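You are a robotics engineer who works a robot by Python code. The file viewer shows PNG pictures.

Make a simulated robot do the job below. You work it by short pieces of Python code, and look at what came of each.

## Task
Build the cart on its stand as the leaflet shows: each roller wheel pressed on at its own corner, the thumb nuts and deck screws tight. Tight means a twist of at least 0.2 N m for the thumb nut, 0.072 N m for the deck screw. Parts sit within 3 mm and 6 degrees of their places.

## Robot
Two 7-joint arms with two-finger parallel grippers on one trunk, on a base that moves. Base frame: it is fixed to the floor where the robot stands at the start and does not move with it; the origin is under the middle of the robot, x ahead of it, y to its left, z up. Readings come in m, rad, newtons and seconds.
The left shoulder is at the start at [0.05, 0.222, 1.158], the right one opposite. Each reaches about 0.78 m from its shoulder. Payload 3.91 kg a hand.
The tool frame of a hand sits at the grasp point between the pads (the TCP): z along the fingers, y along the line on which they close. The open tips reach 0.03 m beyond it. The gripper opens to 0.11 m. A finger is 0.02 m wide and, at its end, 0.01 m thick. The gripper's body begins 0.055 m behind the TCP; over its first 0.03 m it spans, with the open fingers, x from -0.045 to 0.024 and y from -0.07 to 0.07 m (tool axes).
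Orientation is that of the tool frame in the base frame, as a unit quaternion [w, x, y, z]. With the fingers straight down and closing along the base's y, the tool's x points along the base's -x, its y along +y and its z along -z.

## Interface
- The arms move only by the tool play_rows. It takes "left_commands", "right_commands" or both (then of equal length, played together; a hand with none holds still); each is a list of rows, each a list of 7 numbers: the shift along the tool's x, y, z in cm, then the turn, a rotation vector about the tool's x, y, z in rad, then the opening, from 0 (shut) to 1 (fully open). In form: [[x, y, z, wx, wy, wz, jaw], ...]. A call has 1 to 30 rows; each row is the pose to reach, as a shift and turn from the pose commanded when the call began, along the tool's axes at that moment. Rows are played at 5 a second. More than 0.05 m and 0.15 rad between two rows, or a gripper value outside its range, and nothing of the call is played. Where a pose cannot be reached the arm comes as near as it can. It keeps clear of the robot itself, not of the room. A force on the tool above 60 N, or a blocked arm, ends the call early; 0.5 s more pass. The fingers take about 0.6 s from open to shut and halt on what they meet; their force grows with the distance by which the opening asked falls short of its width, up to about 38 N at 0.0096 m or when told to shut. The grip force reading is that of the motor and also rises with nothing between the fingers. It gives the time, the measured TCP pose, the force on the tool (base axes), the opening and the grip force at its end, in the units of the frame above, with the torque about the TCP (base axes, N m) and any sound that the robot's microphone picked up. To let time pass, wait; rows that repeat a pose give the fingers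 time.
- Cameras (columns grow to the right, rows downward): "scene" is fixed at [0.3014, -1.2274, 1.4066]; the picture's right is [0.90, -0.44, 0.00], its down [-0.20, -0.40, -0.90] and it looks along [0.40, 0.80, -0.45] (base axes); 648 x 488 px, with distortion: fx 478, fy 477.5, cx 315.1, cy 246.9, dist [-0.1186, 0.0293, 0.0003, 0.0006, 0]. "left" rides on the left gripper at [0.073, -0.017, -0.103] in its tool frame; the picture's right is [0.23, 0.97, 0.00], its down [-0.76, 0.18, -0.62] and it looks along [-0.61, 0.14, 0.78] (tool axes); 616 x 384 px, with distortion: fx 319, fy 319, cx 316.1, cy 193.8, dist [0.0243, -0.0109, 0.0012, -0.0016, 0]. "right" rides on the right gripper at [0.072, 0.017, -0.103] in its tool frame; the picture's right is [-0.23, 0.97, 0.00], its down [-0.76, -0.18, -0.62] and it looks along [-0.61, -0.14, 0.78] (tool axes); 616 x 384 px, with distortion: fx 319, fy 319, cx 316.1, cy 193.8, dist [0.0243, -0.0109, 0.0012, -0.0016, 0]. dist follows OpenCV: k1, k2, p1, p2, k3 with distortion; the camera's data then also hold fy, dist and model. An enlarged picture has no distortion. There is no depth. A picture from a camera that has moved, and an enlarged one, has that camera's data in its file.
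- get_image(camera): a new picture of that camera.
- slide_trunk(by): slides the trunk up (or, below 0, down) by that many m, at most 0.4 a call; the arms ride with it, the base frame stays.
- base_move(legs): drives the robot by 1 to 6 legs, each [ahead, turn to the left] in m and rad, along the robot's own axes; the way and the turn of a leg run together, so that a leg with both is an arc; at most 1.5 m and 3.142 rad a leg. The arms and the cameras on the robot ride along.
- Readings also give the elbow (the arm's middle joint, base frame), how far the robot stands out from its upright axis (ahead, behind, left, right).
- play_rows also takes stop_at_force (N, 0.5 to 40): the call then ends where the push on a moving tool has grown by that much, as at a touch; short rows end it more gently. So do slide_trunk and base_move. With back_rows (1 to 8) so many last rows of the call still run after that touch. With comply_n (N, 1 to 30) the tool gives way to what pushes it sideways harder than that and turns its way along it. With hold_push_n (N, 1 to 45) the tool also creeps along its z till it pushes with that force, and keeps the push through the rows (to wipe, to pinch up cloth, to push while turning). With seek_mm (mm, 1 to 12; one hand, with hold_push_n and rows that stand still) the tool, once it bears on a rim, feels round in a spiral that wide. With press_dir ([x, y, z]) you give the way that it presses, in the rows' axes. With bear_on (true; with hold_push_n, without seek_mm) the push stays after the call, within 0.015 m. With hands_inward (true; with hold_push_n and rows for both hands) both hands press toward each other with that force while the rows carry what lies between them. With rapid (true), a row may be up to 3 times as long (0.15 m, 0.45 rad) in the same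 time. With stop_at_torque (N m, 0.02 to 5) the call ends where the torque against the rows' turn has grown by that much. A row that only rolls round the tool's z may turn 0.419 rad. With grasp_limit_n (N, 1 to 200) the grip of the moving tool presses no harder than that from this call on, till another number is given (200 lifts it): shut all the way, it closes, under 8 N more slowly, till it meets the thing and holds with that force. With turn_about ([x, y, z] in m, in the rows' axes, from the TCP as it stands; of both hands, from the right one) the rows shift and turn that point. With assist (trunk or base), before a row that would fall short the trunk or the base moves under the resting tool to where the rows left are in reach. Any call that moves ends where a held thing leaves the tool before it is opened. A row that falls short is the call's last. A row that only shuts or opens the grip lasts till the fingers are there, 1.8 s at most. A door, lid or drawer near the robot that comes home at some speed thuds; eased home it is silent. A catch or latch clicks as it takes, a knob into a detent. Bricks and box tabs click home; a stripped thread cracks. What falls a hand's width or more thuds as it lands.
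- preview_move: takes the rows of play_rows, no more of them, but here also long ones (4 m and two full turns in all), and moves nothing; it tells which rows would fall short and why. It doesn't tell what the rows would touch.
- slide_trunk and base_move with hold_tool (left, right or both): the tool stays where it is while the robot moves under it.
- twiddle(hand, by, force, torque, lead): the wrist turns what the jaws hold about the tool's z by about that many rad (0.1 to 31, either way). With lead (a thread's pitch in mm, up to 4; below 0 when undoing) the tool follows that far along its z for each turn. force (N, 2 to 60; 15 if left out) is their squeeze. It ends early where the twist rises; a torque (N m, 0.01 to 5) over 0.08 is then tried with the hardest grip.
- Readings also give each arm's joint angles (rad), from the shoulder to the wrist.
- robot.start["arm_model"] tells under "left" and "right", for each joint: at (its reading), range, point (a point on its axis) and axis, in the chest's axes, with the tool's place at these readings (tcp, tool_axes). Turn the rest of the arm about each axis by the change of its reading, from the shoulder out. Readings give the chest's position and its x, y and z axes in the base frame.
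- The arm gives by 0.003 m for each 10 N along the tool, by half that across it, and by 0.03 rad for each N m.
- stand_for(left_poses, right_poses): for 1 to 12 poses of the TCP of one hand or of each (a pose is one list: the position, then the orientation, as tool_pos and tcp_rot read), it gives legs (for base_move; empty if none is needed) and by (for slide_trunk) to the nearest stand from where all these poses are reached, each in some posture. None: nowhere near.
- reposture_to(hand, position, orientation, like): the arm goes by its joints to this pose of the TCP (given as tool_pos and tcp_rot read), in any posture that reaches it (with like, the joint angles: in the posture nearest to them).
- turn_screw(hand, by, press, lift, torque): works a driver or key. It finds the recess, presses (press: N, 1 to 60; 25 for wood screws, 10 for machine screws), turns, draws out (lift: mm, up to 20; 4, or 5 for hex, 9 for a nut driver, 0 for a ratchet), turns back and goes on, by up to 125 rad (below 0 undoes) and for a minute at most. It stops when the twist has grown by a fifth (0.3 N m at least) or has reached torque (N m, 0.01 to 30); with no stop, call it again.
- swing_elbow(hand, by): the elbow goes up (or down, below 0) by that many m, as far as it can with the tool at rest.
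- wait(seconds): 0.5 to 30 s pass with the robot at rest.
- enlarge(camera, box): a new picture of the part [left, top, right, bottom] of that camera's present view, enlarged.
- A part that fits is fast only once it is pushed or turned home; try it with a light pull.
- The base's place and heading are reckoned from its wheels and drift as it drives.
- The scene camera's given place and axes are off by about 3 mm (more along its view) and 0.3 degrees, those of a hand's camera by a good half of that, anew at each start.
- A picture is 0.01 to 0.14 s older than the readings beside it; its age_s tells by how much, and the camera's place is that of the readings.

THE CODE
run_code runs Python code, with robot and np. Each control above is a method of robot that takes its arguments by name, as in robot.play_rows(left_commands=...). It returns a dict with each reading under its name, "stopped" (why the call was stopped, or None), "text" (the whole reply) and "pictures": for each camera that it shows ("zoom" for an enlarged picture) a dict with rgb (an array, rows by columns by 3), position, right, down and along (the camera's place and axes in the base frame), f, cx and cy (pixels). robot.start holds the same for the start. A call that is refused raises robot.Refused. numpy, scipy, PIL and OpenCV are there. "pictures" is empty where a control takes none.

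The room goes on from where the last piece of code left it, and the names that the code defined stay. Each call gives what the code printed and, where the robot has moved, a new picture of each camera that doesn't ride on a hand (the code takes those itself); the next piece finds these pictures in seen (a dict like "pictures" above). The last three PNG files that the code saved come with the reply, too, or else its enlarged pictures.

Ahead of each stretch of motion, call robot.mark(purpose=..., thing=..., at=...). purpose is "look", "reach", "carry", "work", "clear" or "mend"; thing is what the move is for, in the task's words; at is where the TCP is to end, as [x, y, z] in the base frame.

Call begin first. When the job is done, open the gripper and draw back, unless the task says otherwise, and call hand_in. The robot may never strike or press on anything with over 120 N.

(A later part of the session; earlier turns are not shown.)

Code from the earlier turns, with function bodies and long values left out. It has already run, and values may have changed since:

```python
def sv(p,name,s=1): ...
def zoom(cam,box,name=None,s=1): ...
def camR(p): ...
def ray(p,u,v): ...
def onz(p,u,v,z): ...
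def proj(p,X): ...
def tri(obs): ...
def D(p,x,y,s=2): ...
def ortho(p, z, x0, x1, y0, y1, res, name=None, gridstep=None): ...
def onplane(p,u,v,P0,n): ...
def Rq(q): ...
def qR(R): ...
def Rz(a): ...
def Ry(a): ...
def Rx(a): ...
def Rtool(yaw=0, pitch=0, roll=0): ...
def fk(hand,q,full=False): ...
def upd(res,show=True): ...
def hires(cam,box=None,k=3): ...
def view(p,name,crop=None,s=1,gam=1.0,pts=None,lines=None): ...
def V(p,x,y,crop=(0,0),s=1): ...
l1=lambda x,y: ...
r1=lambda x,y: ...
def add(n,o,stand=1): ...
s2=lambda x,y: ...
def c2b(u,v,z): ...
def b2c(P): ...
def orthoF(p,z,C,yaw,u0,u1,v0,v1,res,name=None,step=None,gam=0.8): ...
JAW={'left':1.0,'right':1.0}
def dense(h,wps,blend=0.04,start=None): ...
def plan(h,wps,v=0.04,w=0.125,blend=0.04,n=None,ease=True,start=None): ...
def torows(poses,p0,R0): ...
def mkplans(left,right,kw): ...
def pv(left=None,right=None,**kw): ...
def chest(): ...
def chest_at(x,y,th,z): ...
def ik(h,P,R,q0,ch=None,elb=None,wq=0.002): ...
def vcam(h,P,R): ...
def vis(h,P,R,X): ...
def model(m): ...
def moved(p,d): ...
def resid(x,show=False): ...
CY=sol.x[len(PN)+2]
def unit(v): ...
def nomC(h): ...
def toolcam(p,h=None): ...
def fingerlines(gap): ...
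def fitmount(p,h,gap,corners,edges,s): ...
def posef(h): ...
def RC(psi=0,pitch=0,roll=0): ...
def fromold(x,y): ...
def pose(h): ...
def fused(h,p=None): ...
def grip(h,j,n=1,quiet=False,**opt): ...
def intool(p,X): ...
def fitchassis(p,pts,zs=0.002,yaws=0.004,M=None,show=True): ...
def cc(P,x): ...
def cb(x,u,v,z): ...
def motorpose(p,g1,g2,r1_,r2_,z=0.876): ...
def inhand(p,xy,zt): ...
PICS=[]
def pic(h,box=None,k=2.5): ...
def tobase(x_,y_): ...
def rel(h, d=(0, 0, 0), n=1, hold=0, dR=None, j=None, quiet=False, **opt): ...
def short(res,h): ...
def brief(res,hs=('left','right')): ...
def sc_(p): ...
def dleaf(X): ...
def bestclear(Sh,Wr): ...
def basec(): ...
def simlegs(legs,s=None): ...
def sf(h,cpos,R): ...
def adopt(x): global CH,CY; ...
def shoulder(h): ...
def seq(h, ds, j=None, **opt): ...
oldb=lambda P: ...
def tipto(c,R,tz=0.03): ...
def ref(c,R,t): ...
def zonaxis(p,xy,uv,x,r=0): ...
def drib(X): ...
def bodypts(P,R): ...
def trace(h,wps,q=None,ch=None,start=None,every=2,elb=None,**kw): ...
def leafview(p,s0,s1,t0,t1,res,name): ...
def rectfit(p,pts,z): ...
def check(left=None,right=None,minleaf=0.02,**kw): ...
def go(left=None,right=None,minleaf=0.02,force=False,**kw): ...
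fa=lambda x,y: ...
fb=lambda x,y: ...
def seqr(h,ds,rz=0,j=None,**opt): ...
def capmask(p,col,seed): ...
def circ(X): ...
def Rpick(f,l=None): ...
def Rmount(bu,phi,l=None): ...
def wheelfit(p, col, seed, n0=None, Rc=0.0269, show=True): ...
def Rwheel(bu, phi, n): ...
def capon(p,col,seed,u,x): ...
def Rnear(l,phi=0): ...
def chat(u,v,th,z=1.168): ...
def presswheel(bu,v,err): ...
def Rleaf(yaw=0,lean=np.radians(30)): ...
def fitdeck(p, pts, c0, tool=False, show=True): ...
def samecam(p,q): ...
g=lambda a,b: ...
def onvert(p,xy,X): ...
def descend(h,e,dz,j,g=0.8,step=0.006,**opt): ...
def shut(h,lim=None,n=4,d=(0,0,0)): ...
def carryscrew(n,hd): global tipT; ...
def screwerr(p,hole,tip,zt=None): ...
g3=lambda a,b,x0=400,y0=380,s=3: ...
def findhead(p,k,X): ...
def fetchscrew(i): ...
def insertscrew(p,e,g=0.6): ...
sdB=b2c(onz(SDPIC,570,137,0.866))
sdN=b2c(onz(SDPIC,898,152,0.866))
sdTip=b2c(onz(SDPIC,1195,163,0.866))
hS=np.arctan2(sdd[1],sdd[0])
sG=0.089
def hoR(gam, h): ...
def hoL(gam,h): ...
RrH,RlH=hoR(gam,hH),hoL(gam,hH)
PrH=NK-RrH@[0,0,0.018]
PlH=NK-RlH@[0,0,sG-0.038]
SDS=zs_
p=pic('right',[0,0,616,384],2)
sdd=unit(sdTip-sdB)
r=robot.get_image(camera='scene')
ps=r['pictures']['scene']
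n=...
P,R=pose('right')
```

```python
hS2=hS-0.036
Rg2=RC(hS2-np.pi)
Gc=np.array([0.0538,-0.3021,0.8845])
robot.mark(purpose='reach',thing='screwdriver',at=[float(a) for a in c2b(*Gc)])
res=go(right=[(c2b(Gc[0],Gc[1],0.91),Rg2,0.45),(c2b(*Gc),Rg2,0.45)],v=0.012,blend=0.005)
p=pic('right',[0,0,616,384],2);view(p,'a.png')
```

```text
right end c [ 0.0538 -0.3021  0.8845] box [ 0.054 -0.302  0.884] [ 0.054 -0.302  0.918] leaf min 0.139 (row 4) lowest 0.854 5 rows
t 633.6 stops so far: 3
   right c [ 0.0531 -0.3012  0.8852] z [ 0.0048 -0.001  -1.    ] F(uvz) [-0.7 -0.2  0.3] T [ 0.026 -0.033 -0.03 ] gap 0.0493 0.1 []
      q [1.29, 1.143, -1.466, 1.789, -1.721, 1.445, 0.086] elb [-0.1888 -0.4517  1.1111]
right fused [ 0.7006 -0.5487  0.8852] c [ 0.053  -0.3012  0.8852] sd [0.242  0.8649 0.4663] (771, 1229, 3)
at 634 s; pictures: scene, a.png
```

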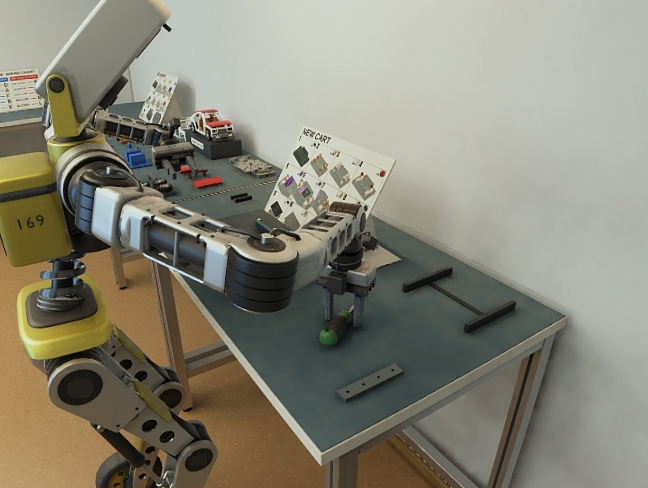

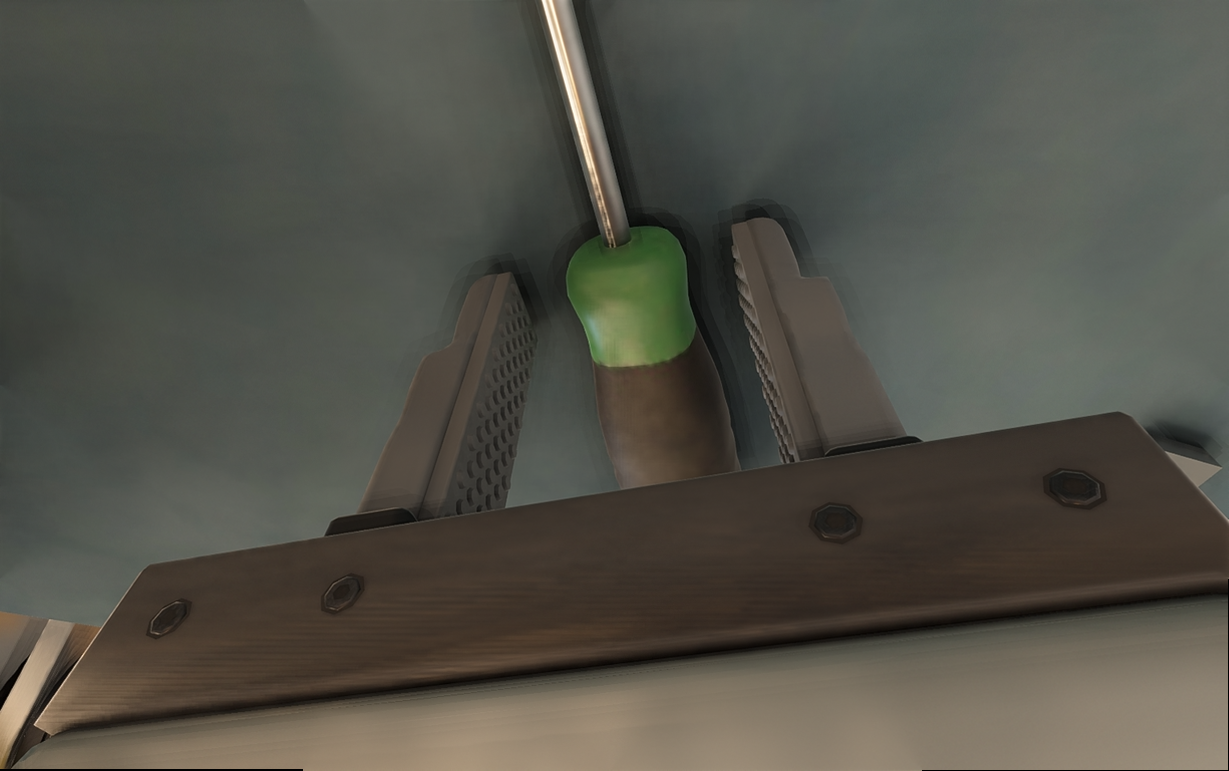

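```python
p1,p2=PICS[-2],PICS[-1]
X,e=tri([(p1,616,175),(p2,616,237)]);print(b2c(X),e)
for xy in [(555,0),(616,237),(629,290),(645,360),(676,470)]:
    print(inhand(p2,xy,0.019).round(4))
SDG0=p2
robot.mark(purpose='reach',thing='screwdriver',at=[float(a) for a in pose('right')[0]])
res=shut('right',200,n=4)
p=pic('right',[0,0,616,384],2);view(p,'a.png');SDG1=p;PGR=pose('right')
```

```text
[ 0.0632 -0.2949  0.8537] [0.12, 0.12]
[0.0604 0.0017 0.019 ]
[0.0175 0.0015 0.019 ]
[0.0048 0.0014 0.019 ]
[-0.0142  0.0008  0.019 ]
[-0.052   0.0013  0.019 ]
t 634.8 stops so far: 3
   right c [ 0.053  -0.3011  0.8851] z [ 0.0048 -0.001  -1.    ] F(uvz) [-0.8  0.3 -0.7] T [ 0.011  0.009 -0.02 ] gap 0.0263 37.9 [('left_mean force', [0.12, 0.04, -0.03]), ('right_mean force', [0.24, 0.05, 0.0])]
right fused [ 0.7005 -0.5486  0.885 ] c [ 0.053  -0.3011  0.885 ] sd [0.2841 0.8644 0.5497] (771, 1229, 3)
at 635 s; pictures: scene, a.png
```

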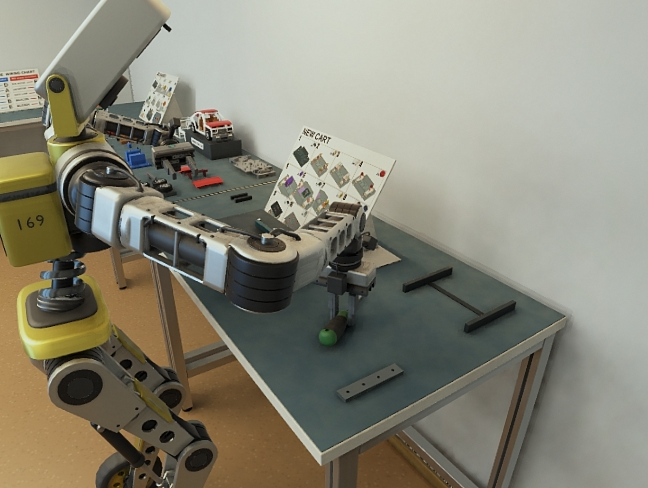

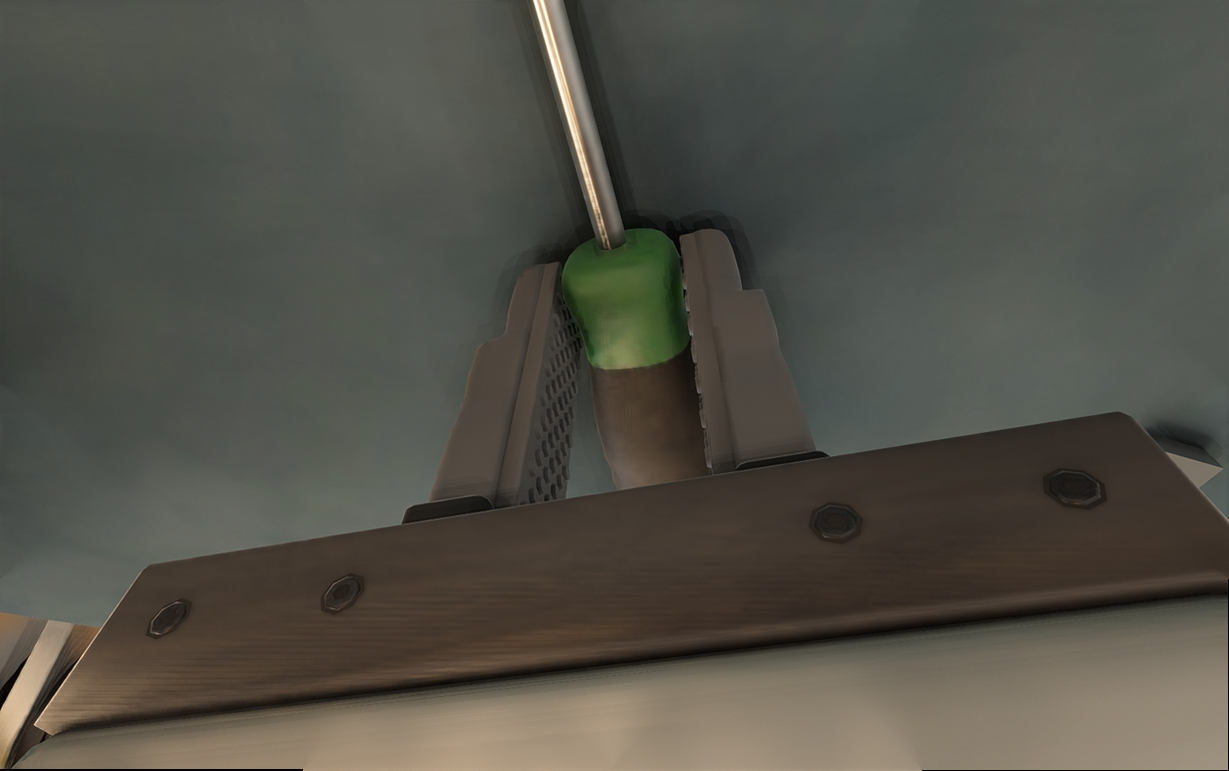

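```python
print(b2c(PrH),b2c(PlH));print((Rz(-CY)@RrH).round(3));print((Rz(-CY)@RlH).round(3))
P0,R0=pose('right');c0=b2c(P0)
wr=[(c2b(c0[0],c0[1],0.95),R0,0),(c2b(0.05,-0.24,1.06),hoR(1.35,-0.6),0),(PrH,RrH,0)]
trace('right',wr,every=2)
PlA=PlH-0.085*RlH[:,2]
wl=[(c2b(0,0.17,1.17),hoL(0.75,-1.5)@Rz(0.6),0.45),(PlA,RlH,0.48)]
trace('left',wl,every=2)
check(left=wl,right=wr)
sc_(hires('scene',[290,270,400,360],6))
```

```text
[ 0.0323 -0.1136  1.1016] [ 0.0244 -0.0677  1.1291]
[[ 0.109 -0.985 -0.13 ]
 [-0.633 -0.17   0.755]
 [-0.766  0.    -0.643]]
[[ 0.985  0.13   0.109]
 [ 0.17  -0.755 -0.633]
 [ 0.     0.643 -0.766]]
0 [ 0.053 -0.301  0.907] q [ 1.33  1.15 -1.45  1.8  -1.69  1.49  0.08] err 0.000 elb [-0.19 -0.45  1.12] leaf: fore 0.242 body 0.160 cam 0.145 rib 0.270 lowz 0.961 maxu 0.100
2 [ 0.053 -0.292  0.965] q [ 1.44  1.13 -1.39  1.8  -1.59  1.67  0.28] err 0.000 elb [-0.18 -0.45  1.13] leaf: fore 0.258 body 0.172 cam 0.163 rib 0.252 lowz 1.019 maxu 0.098
4 [ 0.052 -0.279  0.99 ] q [ 1.48  1.08 -1.37  1.77 -1.52  1.75  0.54] err 0.000 elb [-0.17 -0.44  1.14] leaf: fore 0.257 body 0.167 cam 0.173 rib 0.233 lowz 1.041 maxu 0.107
6 [ 0.051 -0.266  1.013] q [ 1.53  1.04 -1.35  1.74 -1.45  1.82  0.81] err 0.000 elb [-0.16 -0.44  1.15] leaf: fore 0.257 body 0.163 cam 0.186 rib 0.220 lowz 1.063 maxu 0.114
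8 [ 0.051 -0.252  1.036] q [ 1.57  1.   -1.33  1.7  -1.37  1.87  1.08] err 0.000 elb [-0.15 -0.43  1.16] leaf: fore 0.260 body 0.162 cam 0.202 rib 0.210 lowz 1.085 maxu 0.121
10 [ 0.049 -0.233  1.056] q [ 1.59  0.97 -1.31  1.66 -1.26  1.89  1.35] err 0.000 elb [-0.14 -0.42  1.16] leaf: fore 0.262 body 0.162 cam 0.216 rib 0.204 lowz 1.102 maxu 0.126
12 [ 0.045 -0.207  1.071] q [ 1.59  0.95 -1.28  1.64 -1.13  1.83  1.59] err 0.000 elb [-0.14 -0.42  1.16] leaf: fore 0.263 body 0.162 cam 0.223 rib 0.199 lowz 1.110 maxu 0.129
14 [ 0.041 -0.176  1.081] q [ 1.56  0.96 -1.26  1.66 -1.    1.72  1.79] err 0.000 elb [-0.14 -0.42  1.16] leaf: fore 0.264 body 0.163 cam 0.226 rib 0.194 lowz 1.112 maxu 0.125
16 [ 0.037 -0.146  1.091] q [ 1.52  0.99 -1.23  1.72 -0.91  1.55  1.99] err 0.000 elb [-0.15 -0.43  1.15] leaf: fore 0.268 body 0.167 cam 0.230 rib 0.192 lowz 1.114 maxu 0.116
18 [ 0.033 -0.119  1.1  ] q [ 1.49  1.02 -1.22  1.8  -0.85  1.38  2.15] err 0.000 elb [-0.15 -0.43  1.14] leaf: fore 0.273 body 0.173 cam 0.235 rib 0.192 lowz 1.118 maxu 0.104
19 [ 0.032 -0.114  1.102] q [ 1.48  1.02 -1.21  1.81 -0.84  1.34  2.18] err 0.000 elb [-0.16 -0.43  1.14] leaf: fore 0.275 body 0.175 cam 0.237 rib 0.192 lowz 1.119 maxu 0.101
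0 [-0.045  0.304  1.039] q [ 0.54  1.72 -0.83  1.97 -0.2   1.18 -1.74] err 0.000 elb [-0.31  0.55  1.18] leaf: fore 0.374 body 0.239 cam 0.331 rib 0.316 lowz 1.010 maxu 0.008
2 [-0.035  0.274  1.069] q [ 0.54  1.72 -0.65  2.09 -0.33  1.04 -1.26] err 0.000 elb [-0.31  0.55  1.19] leaf: fore 0.374 body 0.247 cam 0.317 rib 0.294 lowz 1.040 maxu 0.019
4 [-0.024  0.243  1.099] q [ 0.53  1.54 -0.36  2.15 -0.66  1.07 -0.57] err 0.000 elb [-0.28  0.55  1.15] leaf: fore 0.375 body 0.254 cam 0.305 rib 0.278 lowz 1.073 maxu 0.028
6 [-0.014  0.212  1.129] q [ 0.9   1.22 -0.43  2.15 -0.99  1.32  0.11] err 0.000 elb [-0.21  0.53  1.1 ] leaf: fore 0.376 body 0.257 cam 0.296 rib 0.268 lowz 1.109 maxu 0.036
8 [-0.004  0.178  1.158] q [ 1.22  1.   -0.6   2.08 -1.11  1.49  0.56] err 0.000 elb [-0.14  0.5   1.11] leaf: fore 0.377 body 0.264 cam 0.288 rib 0.264 lowz 1.147 maxu 0.042
10 [0.004 0.124 1.176] q [ 1.42  0.8  -0.75  2.02 -1.2   1.52  0.97] err 0.000 elb [-0.09  0.46  1.13] leaf: fore 0.376 body 0.269 cam 0.280 rib 0.262 lowz 1.172 maxu 0.042
12 [0.009 0.057 1.185] q [ 1.54  0.6  -0.89  1.96 -1.32  1.47  1.35] err 0.000 elb [-0.06  0.41  1.16] leaf: fore 0.361 body 0.275 cam 0.274 rib 0.272 lowz 1.186 maxu 0.035
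14 [ 0.014 -0.002  1.193] q [ 1.63  0.42 -0.99  1.85 -1.4   1.44  1.64] err 0.000 elb [-0.03  0.36  1.18] leaf: fore 0.345 body 0.282 cam 0.273 rib 0.294 lowz 1.200 maxu 0.037
15 [ 0.015 -0.014  1.194] q [ 1.65  0.39 -1.    1.82 -1.42  1.43  1.7 ] err 0.000 elb [-0.03  0.35  1.18] leaf: fore 0.342 body 0.284 cam 0.273 rib 0.299 lowz 1.203 maxu 0.040
left end c [ 0.0151 -0.0139  1.1942] box [-0.046 -0.014  1.037] [0.015 0.306 1.194] leaf min 0.239 (row 0) lowest 1.008 20 rows
right end c [ 0.0323 -0.1136  1.1016] box [ 0.032 -0.301  0.907] [ 0.053 -0.114  1.102] leaf min 0.145 (row 0) lowest 0.877 20 rows
at 635 s; pictures: scene, 1510_zoom.png, 1511_zoom.png, 1512_zoom.png
```

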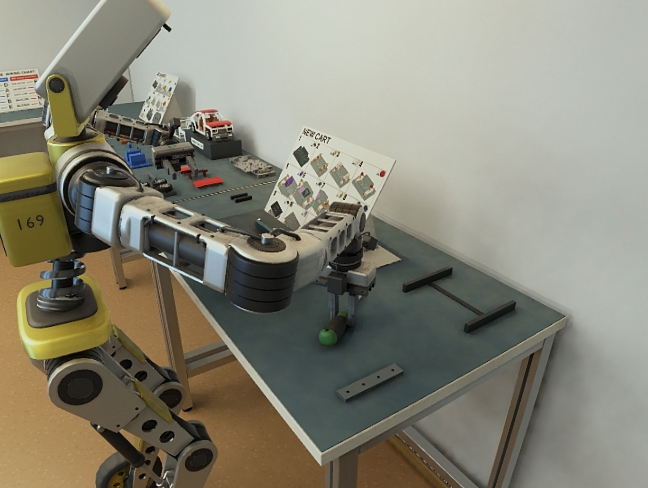

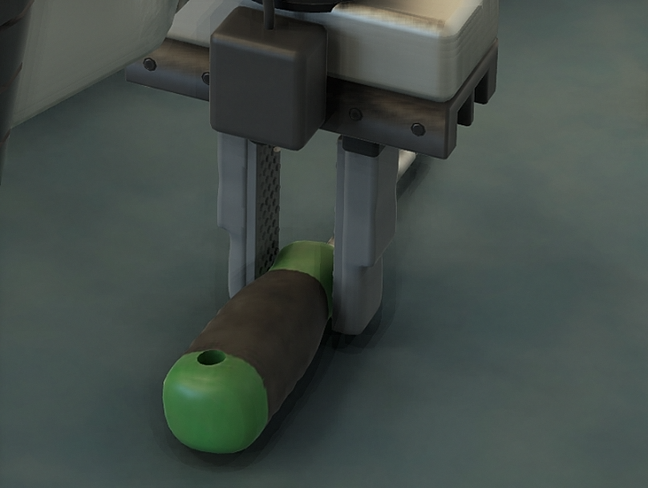

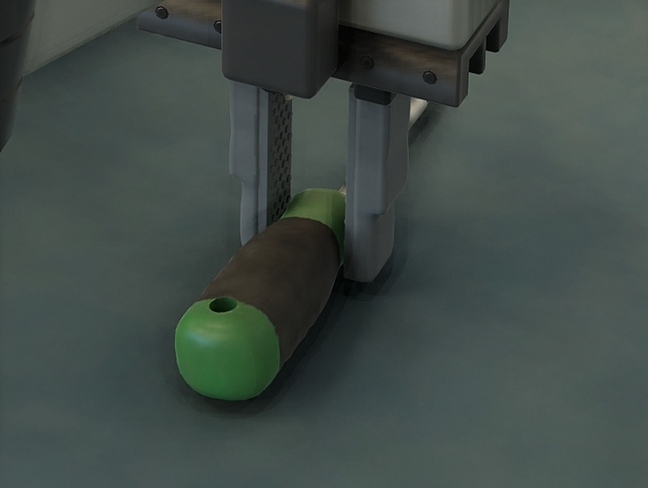

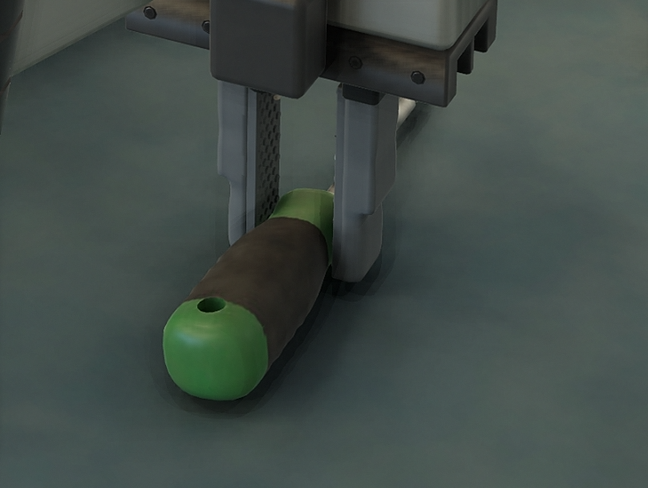

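```python
PP,n=mkplans(wl,wr,{})
for (pr,Rr,_),(pl,Rl,_) in zip(PP['right'],PP['left']):
    tip=b2c(pr+Rr@[0.111,0,0.019]);butt=b2c(pr+Rr@[-0.091,0,0.019])
    bl=Rl.T@(pr+Rr@[-0.091,0,0.019]-pl)
    print('tip',tip.round(3),'leaf %.3f'%dleaf(tip[None])[0],'butt',butt.round(3),'butt in left',bl.round(3))
```

```text
tip [ 0.148 -0.244  0.888] leaf 0.084 butt [-0.025 -0.348  0.887] butt in left [ 0.049 -0.025  0.669]
tip [ 0.15  -0.246  0.926] leaf 0.089 butt [-0.027 -0.342  0.927] butt in left [0.095 0.009 0.64 ]
tip [ 0.155 -0.251  0.943] leaf 0.095 butt [-0.033 -0.325  0.949] butt in left [0.116 0.044 0.605]
tip [ 0.159 -0.258  0.953] leaf 0.102 butt [-0.037 -0.308  0.964] butt in left [0.124 0.076 0.57 ]
tip [ 0.16  -0.264  0.962] leaf 0.109 butt [-0.04  -0.291  0.978] butt in left [0.126 0.103 0.534]
tip [ 0.16  -0.271  0.971] leaf 0.117 butt [-0.041 -0.273  0.992] butt in left [0.124 0.127 0.499]
tip [ 0.158 -0.277  0.98 ] leaf 0.125 butt [-0.041 -0.255  1.006] butt in left [0.119 0.146 0.463]
tip [ 0.155 -0.283  0.989] leaf 0.133 butt [-0.039 -0.238  1.02 ] butt in left [0.111 0.16  0.428]
tip [ 0.15  -0.288  0.998] leaf 0.141 butt [-0.037 -0.22   1.034] butt in left [0.101 0.17  0.394]
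tip [ 0.143 -0.29   1.005] leaf 0.148 butt [-0.033 -0.201  1.048] butt in left [0.09  0.175 0.36 ]
tip [ 0.134 -0.289  1.009] leaf 0.152 butt [-0.029 -0.182  1.061] butt in left [0.075 0.175 0.326]
tip [ 0.125 -0.283  1.012] leaf 0.153 butt [-0.024 -0.162  1.075] butt in left [0.057 0.168 0.292]
tip [ 0.114 -0.274  1.011] leaf 0.152 butt [-0.019 -0.141  1.088] butt in left [0.037 0.153 0.256]
tip [ 0.102 -0.26   1.009] leaf 0.148 butt [-0.013 -0.122  1.1  ] butt in left [0.016 0.131 0.218]
tip [ 0.091 -0.245  1.007] leaf 0.146 butt [-0.008 -0.104  1.112] butt in left [0.    0.106 0.181]
tip [ 0.079 -0.229  1.005] leaf 0.146 butt [-0.001 -0.087  1.124] butt in left [-0.009  0.08   0.145]
tip [ 0.067 -0.211  1.004] leaf 0.148 butt [ 0.005 -0.071  1.136] butt in left [-0.012  0.053  0.111]
tip [ 0.055 -0.192  1.004] leaf 0.153 butt [ 0.012 -0.056  1.147] butt in left [-0.009  0.026  0.079]
tip [ 0.046 -0.177  1.004] leaf 0.159 butt [ 0.017 -0.046  1.155] butt in left [-0.004  0.007  0.055]
tip [ 0.042 -0.17   1.004] leaf 0.162 butt [ 0.02  -0.042  1.159] butt in left [ 0.    -0.001  0.045]
at 635 s; pictures: none, as the robot has not moved
```

```python
PlA=PlH-0.095*RlH[:,2]
wl=[(c2b(0,0.17,1.17),hoL(0.75,-1.5)@Rz(0.6),0.45),(PlA,RlH,0.52)]
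robot.mark(purpose='carry',thing='screwdriver',at=[float(a) for a in PrH])
res=go(left=wl,right=wr,v=0.035,w=0.11)
pr=pic('right',[0,0,616,384],2);view(pr,'a.png')
pl=pic('left',[0,0,616,384],2);view(pl,'b.png')
```

```text
left end c [ 0.014  -0.0075  1.2018] box [-0.046 -0.008  1.036] [0.014 0.307 1.202] leaf min 0.239 (row 0) lowest 1.008 23 rows
right end c [ 0.0323 -0.1136  1.1016] box [ 0.032 -0.301  0.904] [ 0.053 -0.114  1.102] leaf min 0.144 (row 0) lowest 0.874 23 rows
t 640.0 stops so far: 3
   left c [ 0.015  -0.0087  1.2021] z [ 0.1056 -0.635  -0.7653] F(uvz) [ 0.4 -0.3 -0.3] T [-0.005  0.041  0.02 ] gap 0.0573 0.0 []
      q [1.669, 0.401, -1.0, 1.813, -1.389, 1.436, 1.688] elb [-0.0344  0.349   1.189 ]
t  
   right c [ 0.0325 -0.1137  1.1013] z [-0.1342  0.755  -0.6419] F(uvz) [ 0.3 -0.1 -0.6] T [-0.047  0.026  0.02 ] gap 0.0263 38.3 []
      q [1.492, 1.021, -1.23, 1.812, -0.831, 1.332, 2.178] elb [-0.1555 -0.4332  1.1429]
right fused [ 0.6592 -0.3652  1.1012] c [ 0.0328 -0.1141  1.1012] sd [0.4843 0.9224 0.4742] (771, 1229, 3)
left fused [ 0.6293 -0.2625  1.2028] c [ 0.0147 -0.0087  1.2028] sd [0.4551 0.3108 1.0989] (771, 1229, 3)
at 640 s; pictures: scene, a.png, b.png
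```

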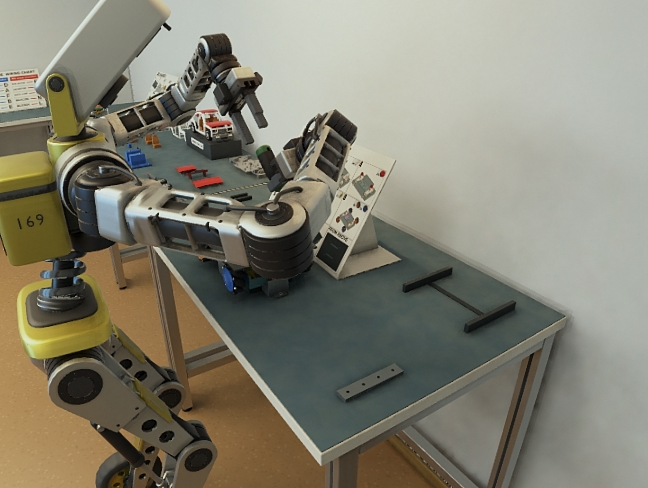

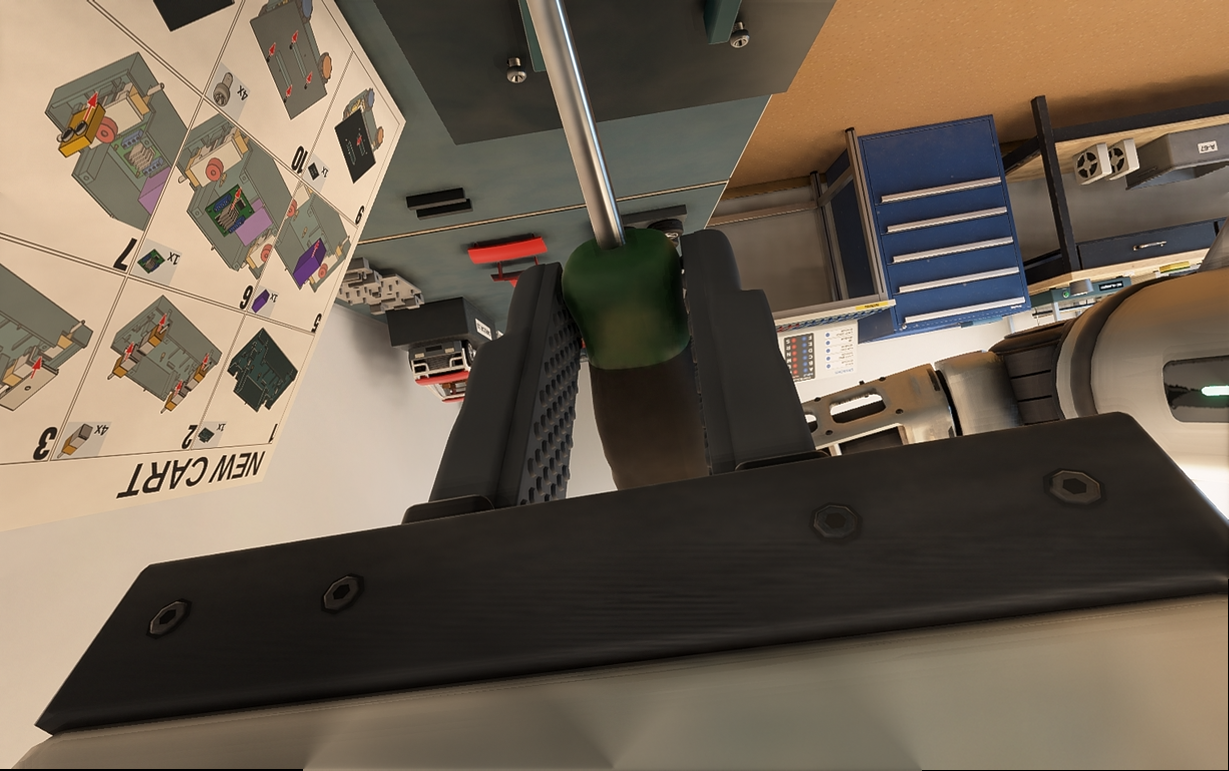

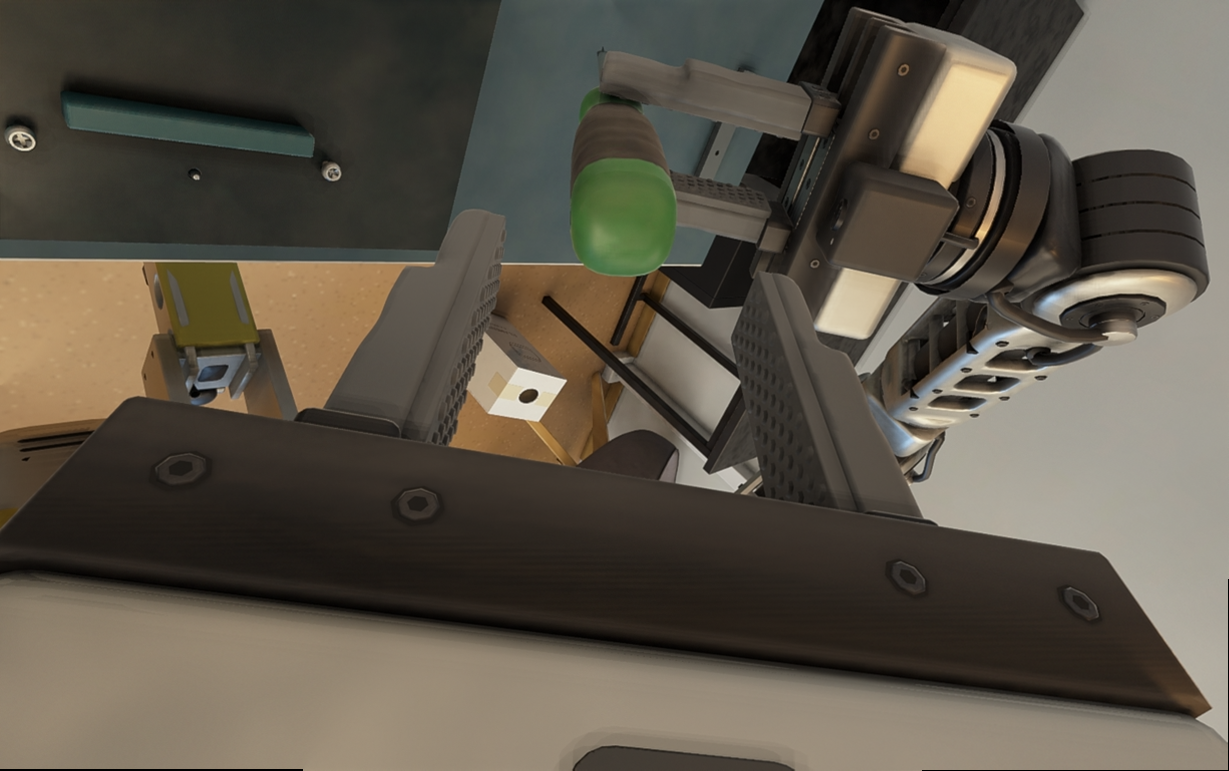

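```python
HL0=pic('left',[250,0,380,160],6);HR0=pic('right',[240,0,370,200],5)
Pr,Rr=pose('right');Pl,Rl=pose('left')
ax=[Pr+Rr@[x,0,0.019] for x in (-0.091,-0.06,0,0.016,0.111)]
view(HL0,'a.png',pts=ax,gam=0.8);view(HR0,'b.png',pts=ax,gam=0.7)
HS0=sc_(hires('scene',[205,60,325,200],6));view(HS0,'c.png',pts=ax+[Pl+Rl@[0,s*0.0287,0.03] for s in (1,-1)],gam=0.8)
```

```text
left fused [ 0.6293 -0.2625  1.2028] c [ 0.0147 -0.0087  1.2028] sd [0.4551 0.3108 1.0989] (961, 783, 3)
right fused [ 0.6592 -0.3652  1.1012] c [ 0.0328 -0.1141  1.1012] sd [0.4843 0.9224 0.4742] (1001, 652, 3)
at 640 s; pictures: a.png, b.png, c.png
```

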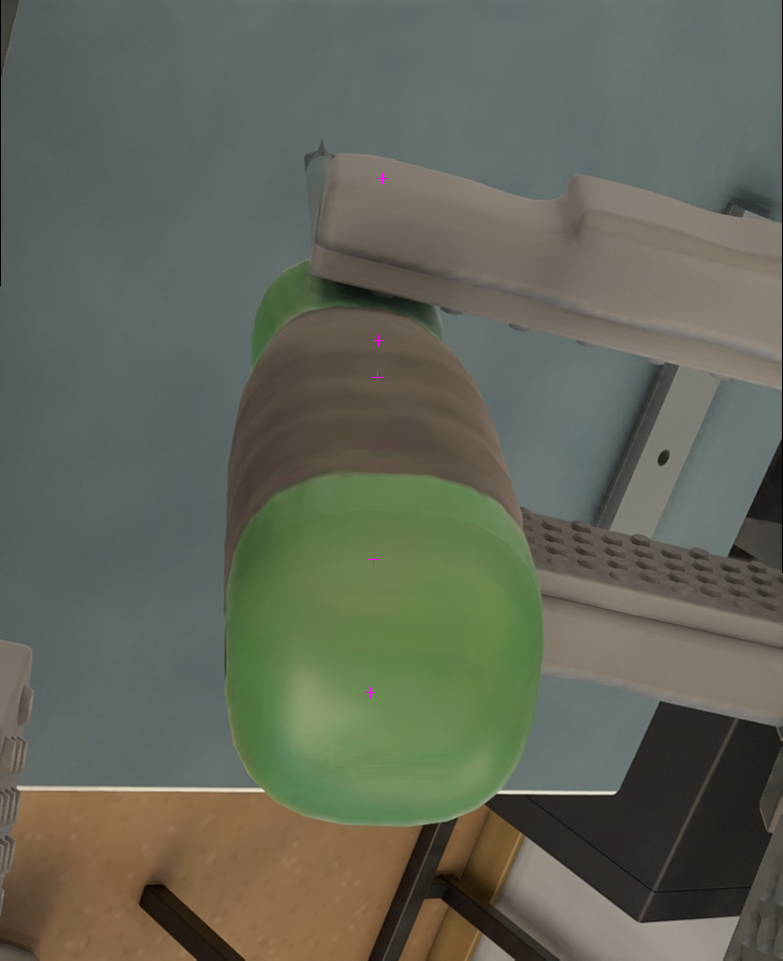

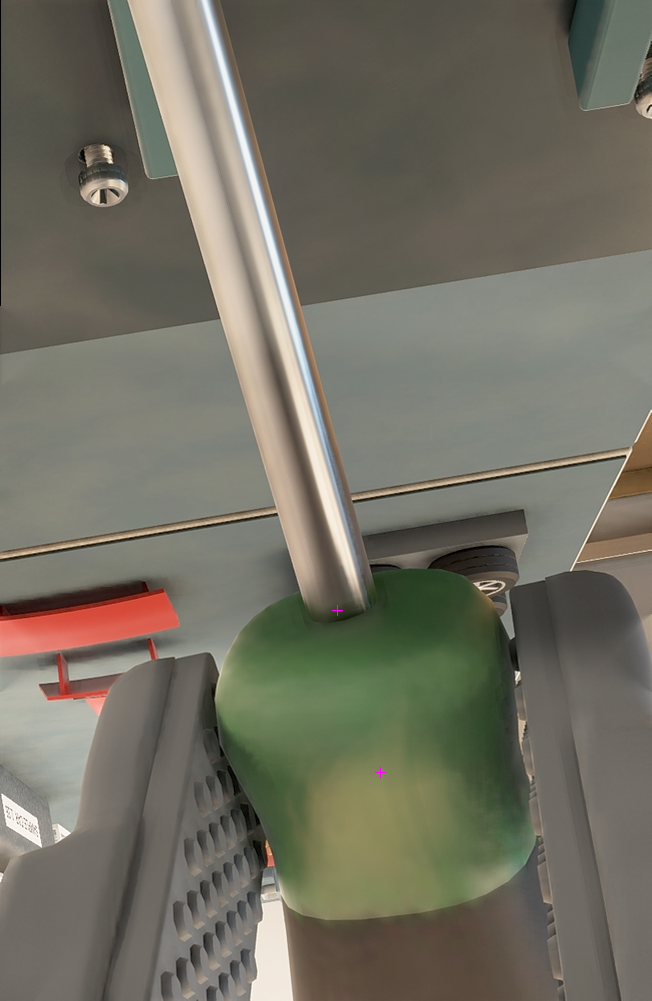

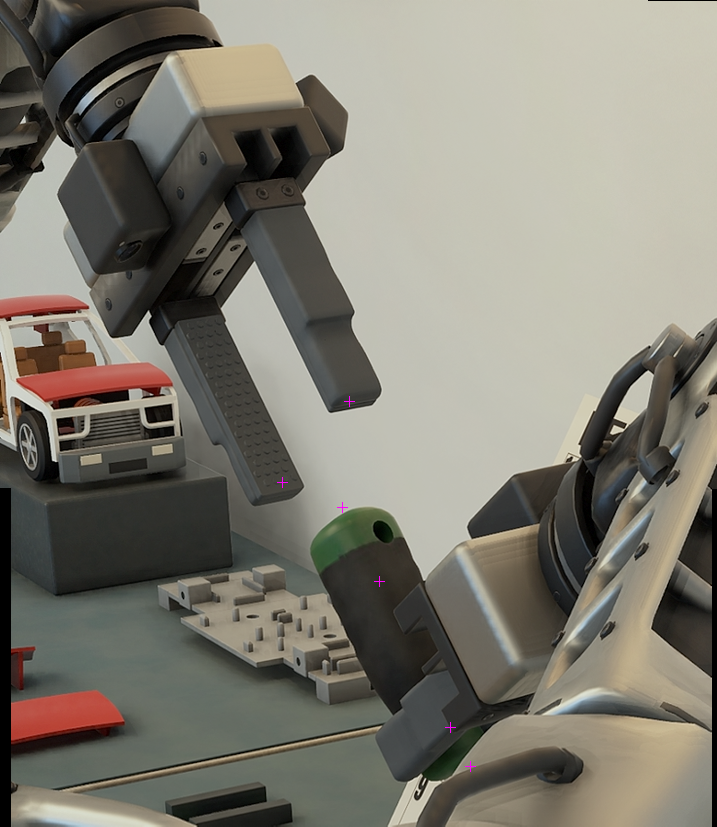

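```python
Pl,Rl=HL0['P'],HL0['R'];Pr,Rr=HR0['P'],HR0['R']
print('pred butt in left',(Rl.T@(ax[0]-Pl)).round(4),'tip',(Rl.T@(ax[-1]-Pl)).round(4))
a=inhand(HL0,(384.5,660),0.067);b=inhand(HL0,(321,156),0.249);nk=inhand(HL0,(346,345),0.153)
print(a.round(4),b.round(4),nk.round(4))
toR=lambda x:Rr.T@(Pl+Rl@x-Pr)
print('in right',toR(a).round(4),toR(nk).round(4),toR(b).round(4))
# shaft from right camera (y only)
for xy,zt in [((171,0),0.026),((337,600),0.0235)]:print(inhand(HR0,xy,zt).round(4))
# handle width
w=inhand(HL0,(543,660),0.067)-inhand(HL0,(226,660),0.067);print('width',np.linalg.norm(w))
# scene: butt apex, left fingertips
for nm,xy,X in [('butt',(347,514),ax[0]),('tipA',(353,404),Pl+Rl@[0,0.0287+0.004,0.03]),('tipB',(277,498),Pl+Rl@[0,-0.0287-0.004,0.03])]:
    o,d=ray(HS0,*xy);Y=o+d*((X-o)@d);print(nm,'resid in left frame',(Rl.T@(Y-X)*1000).round(1),'view dir',(Rl.T@d).round(2))
```

```text
pred butt in left [ 0.0001 -0.0024  0.0556] tip [ 0.0007 -0.0029  0.2576]
[-0.0016 -0.0008  0.067 ] [ 0.0033 -0.0139  0.249 ] [ 0.0015 -0.0071  0.153 ]
in right [-0.0796  0.0017  0.0174] [ 0.0064 -0.0012  0.0235] [ 0.1024 -0.0027  0.03  ]
[ 0.0601 -0.0011  0.026 ]
[ 0.0149 -0.0004  0.0235]
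width 0.029784853819763944
butt resid in left frame [ 0.8 -0.5  2.7] view dir [ 0.58 -0.75 -0.31]
tipA resid in left frame [-0.9 -1.8  2.4] view dir [ 0.59 -0.73 -0.35]
tipB resid in left frame [-1. -2.  3.] view dir [ 0.56 -0.76 -0.33]
at 640 s; pictures: none, as the robot has not moved
```

```python
dl=unit(np.array([0.024,-0.072,1.0]))
butt_l=np.array([-0.0014,-0.0008,0.067])-dl*0.0105
zt=Rl@dl;xt=Rl[:,0]-zt*(Rl[:,0]@zt);xt=unit(xt);RlT=np.column_stack([xt,np.cross(zt,xt),zt])
Bw=Pl+Rl@butt_l
PlT=Bw+0.038*zt
print(b2c(PlT),(Rz(-CY)@RlT).round(3))
robot.mark(purpose='reach',thing='screwdriver',at=[float(a) for a in PlT])
res=go(left=[(PlT-0.07*zt,RlT,0.5),(PlT,RlT,0.42)],v=0.016,blend=0.01,stop_at_force=6) if False else go(left=[(PlT-0.07*zt,RlT,0.5),(PlT,RlT,0.45)],v=0.016,blend=0.01)
HL1=pic('left',[230,0,400,260],4);Pl,Rl=HL1['P'],HL1['R']
axl=[Pl+Rl@[0,0,z] for z in (-0.03,0,0.03,0.067,0.155,0.162)]
view(HL1,'a.png',pts=axl,gam=0.8)
HS1=sc_(hires('scene',[225,100,325,220],6));view(HS1,'c.png',pts=axl,gam=0.8)
```

```text
[ 0.0236 -0.0667  1.1288] [[ 0.983  0.138  0.12 ]
 [ 0.182 -0.797 -0.575]
 [ 0.016  0.587 -0.809]]
left end c [ 0.0236 -0.0667  1.1288] box [ 0.015 -0.067  1.129] [ 0.024 -0.014  1.197] leaf min 0.228 (row 7) lowest 1.105 8 rows
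t 642.2 stops so far: 3
   left c [ 0.0238 -0.0654  1.1256] z [ 0.1225 -0.5741 -0.8096] F(uvz) [-0.4 -0.5 -0.4] T [-0.043 -0.025 -0.01 ] gap 0.0501 0.1 []
      q [1.602, 0.258, -1.175, 1.778, -1.576, 1.344, 1.74] elb [-0.0234  0.3088  1.1667]
left fused [ 0.644  -0.3179  1.126 ] c [ 0.0231 -0.0654  1.126 ] sd [1.057  0.2913 0.6902] (1041, 682, 3)
at 642 s; pictures: scene, a.png, c.png
```

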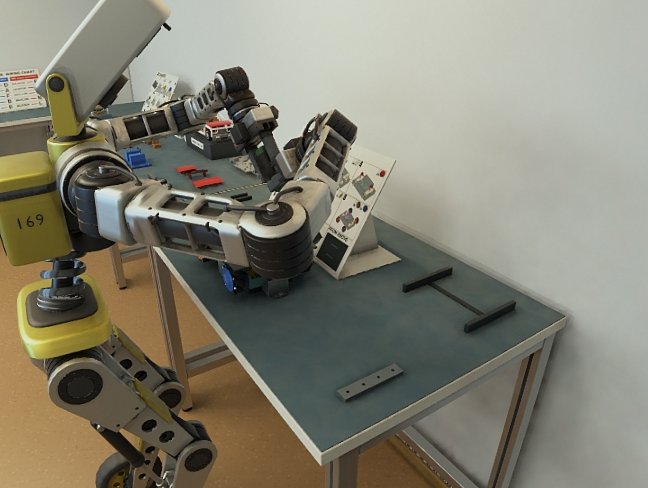

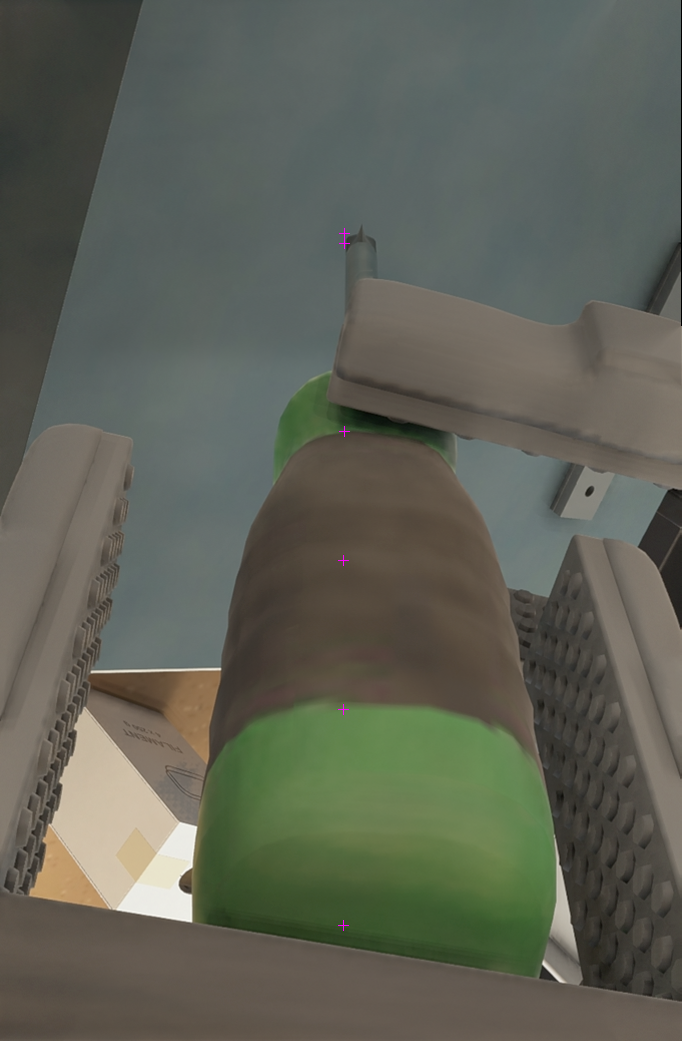

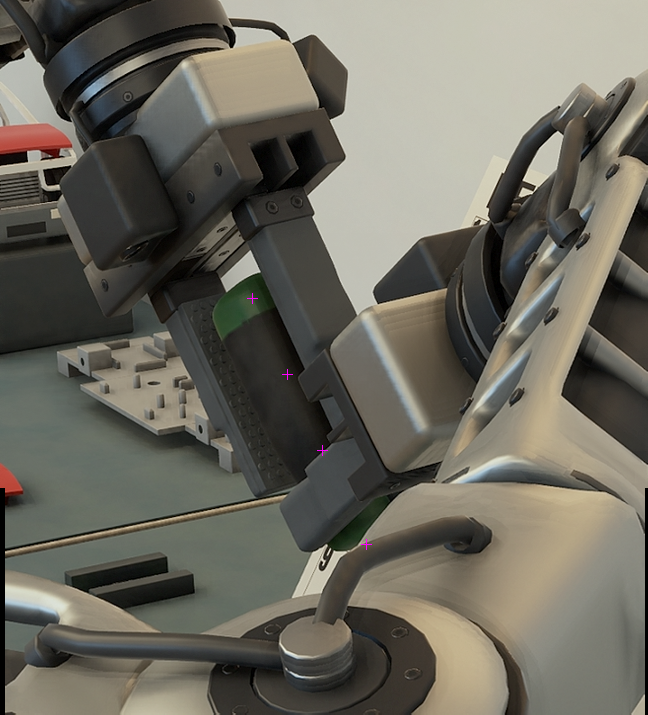

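```python
toL=lambda X:Rl.T@(X-Pl)
P0l,R0l=HL0['P'],HL0['R']
print('predicted from first look: ring',toL(P0l+R0l@b).round(4),'butt sec',toL(P0l+R0l@a).round(4))
X,e=tri([(HL0,321,156),(HL1,361,241)]);print('tri ring',toL(X).round(4),e)
for z in (0.148,0.152,0.156):print(inhand(HL1,(361,241),z).round(4))
# handle centre line assuming x=0
for xy in [(376,850),(374,650),(366,450)]:
    print(onplane(toolcam(HL1),*xy,np.zeros(3),np.array([1.,0,0])).round(4))
# right-hand based: plane y_right
Pr,Rr=pose('right')
for x,y,z in [(0.015,-0.0004,0.0235),(0.06,-0.0011,0.027),(-0.08,0.001,0.017)]:print('via right',toL(Pr+Rr@[x,y,z]).round(4))
view(HS1,'c.png',crop=[120,230,420,560],s=3,gam=0.6,lines=[[Pl+Rl@[0,0.003,z] for z in (-0.04,0.06)]])
```

```text
predicted from first look: ring [0.0002 0.003  0.1536] butt sec [ 0.0002  0.0027 -0.0289]
tri ring [-0.0057  0.005   0.18  ] [0.13, 0.13]
[0.0031 0.0024 0.148 ]
[0.002  0.0027 0.152 ]
[0.0009 0.003  0.156 ]
[ 0.      0.0029 -0.0202]
[0.     0.0033 0.012 ]
[0.     0.0031 0.0623]
via right [0.0001 0.0033 0.0657]
via right [-0.0001  0.003   0.1108]
via right [ 0.0009  0.0032 -0.0295]
at 642 s; pictures: c.png
```

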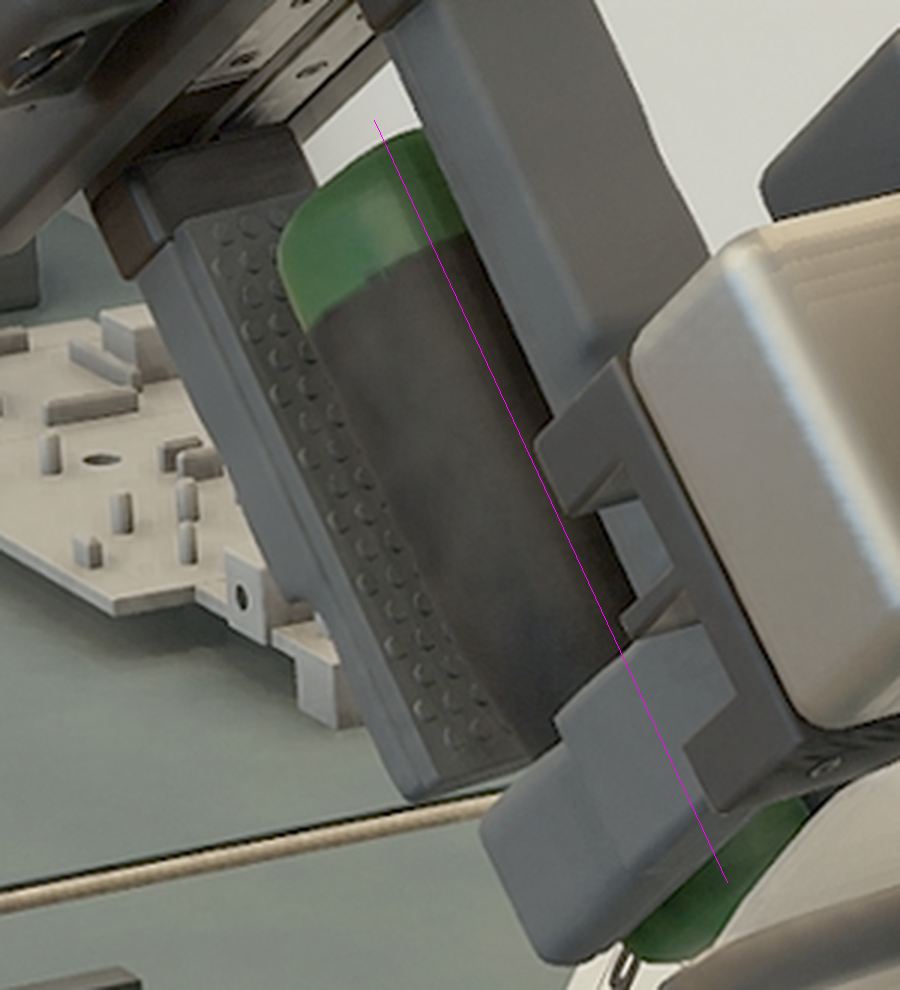

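```python
robot.mark(purpose='reach',thing='screwdriver',at=[float(a) for a in Pl+Rl@[0.0005,0.003,0]])
d=[0.05,0.23,0,0,0,0]
res=robot.play_rows(left_commands=[d+[0.38],d+[0.33],d+[0],d+[0],d+[0],d+[0]],grasp_limit_n=200);upd(res,False);JAW['left']=0;brief(res)
HL2=pic('left',[230,0,400,260],4);Pl,Rl=HL2['P'],HL2['R']
axl=[Pl+Rl@[0,0,z] for z in (-0.03,0,0.03,0.067,0.155,0.162)]
view(HL2,'a.png',pts=axl,gam=0.8)
HOFF=(pose('left'),pose('right'))
```

```text
t 643.9 stops so far: 3
   left c [ 0.0246 -0.0668  1.1279] z [ 0.1222 -0.5741 -0.8096] F(uvz) [-0.7  0.4  0.6] T [ 0.03  -0.003  0.   ] gap 0.0289 37.8 [('left_mean force', [0.01, 0.18, -0.03]), ('right_mean force', [0.25, -0.23, -1.14])]
      q [1.607, 0.25, -1.173, 1.766, -1.573, 1.347, 1.737] elb [-0.0194  0.3078  1.1718]
t  
   right c [ 0.0328 -0.114   1.1016] z [-0.1339  0.7548 -0.6421] F(uvz) [-0.5  0.5 -2. ] T [-0.058  0.017 -0.02 ] gap 0.0263 38.1 []
      q [1.494, 1.021, -1.23, 1.81, -0.831, 1.333, 2.176] elb [-0.1555 -0.4332  1.1429]
left fused [ 0.6452 -0.3196  1.1285] c [ 0.0241 -0.0672  1.1285] sd [0.6493 0.7306 0.9564] (1041, 682, 3)
at 644 s; pictures: scene, a.png
```

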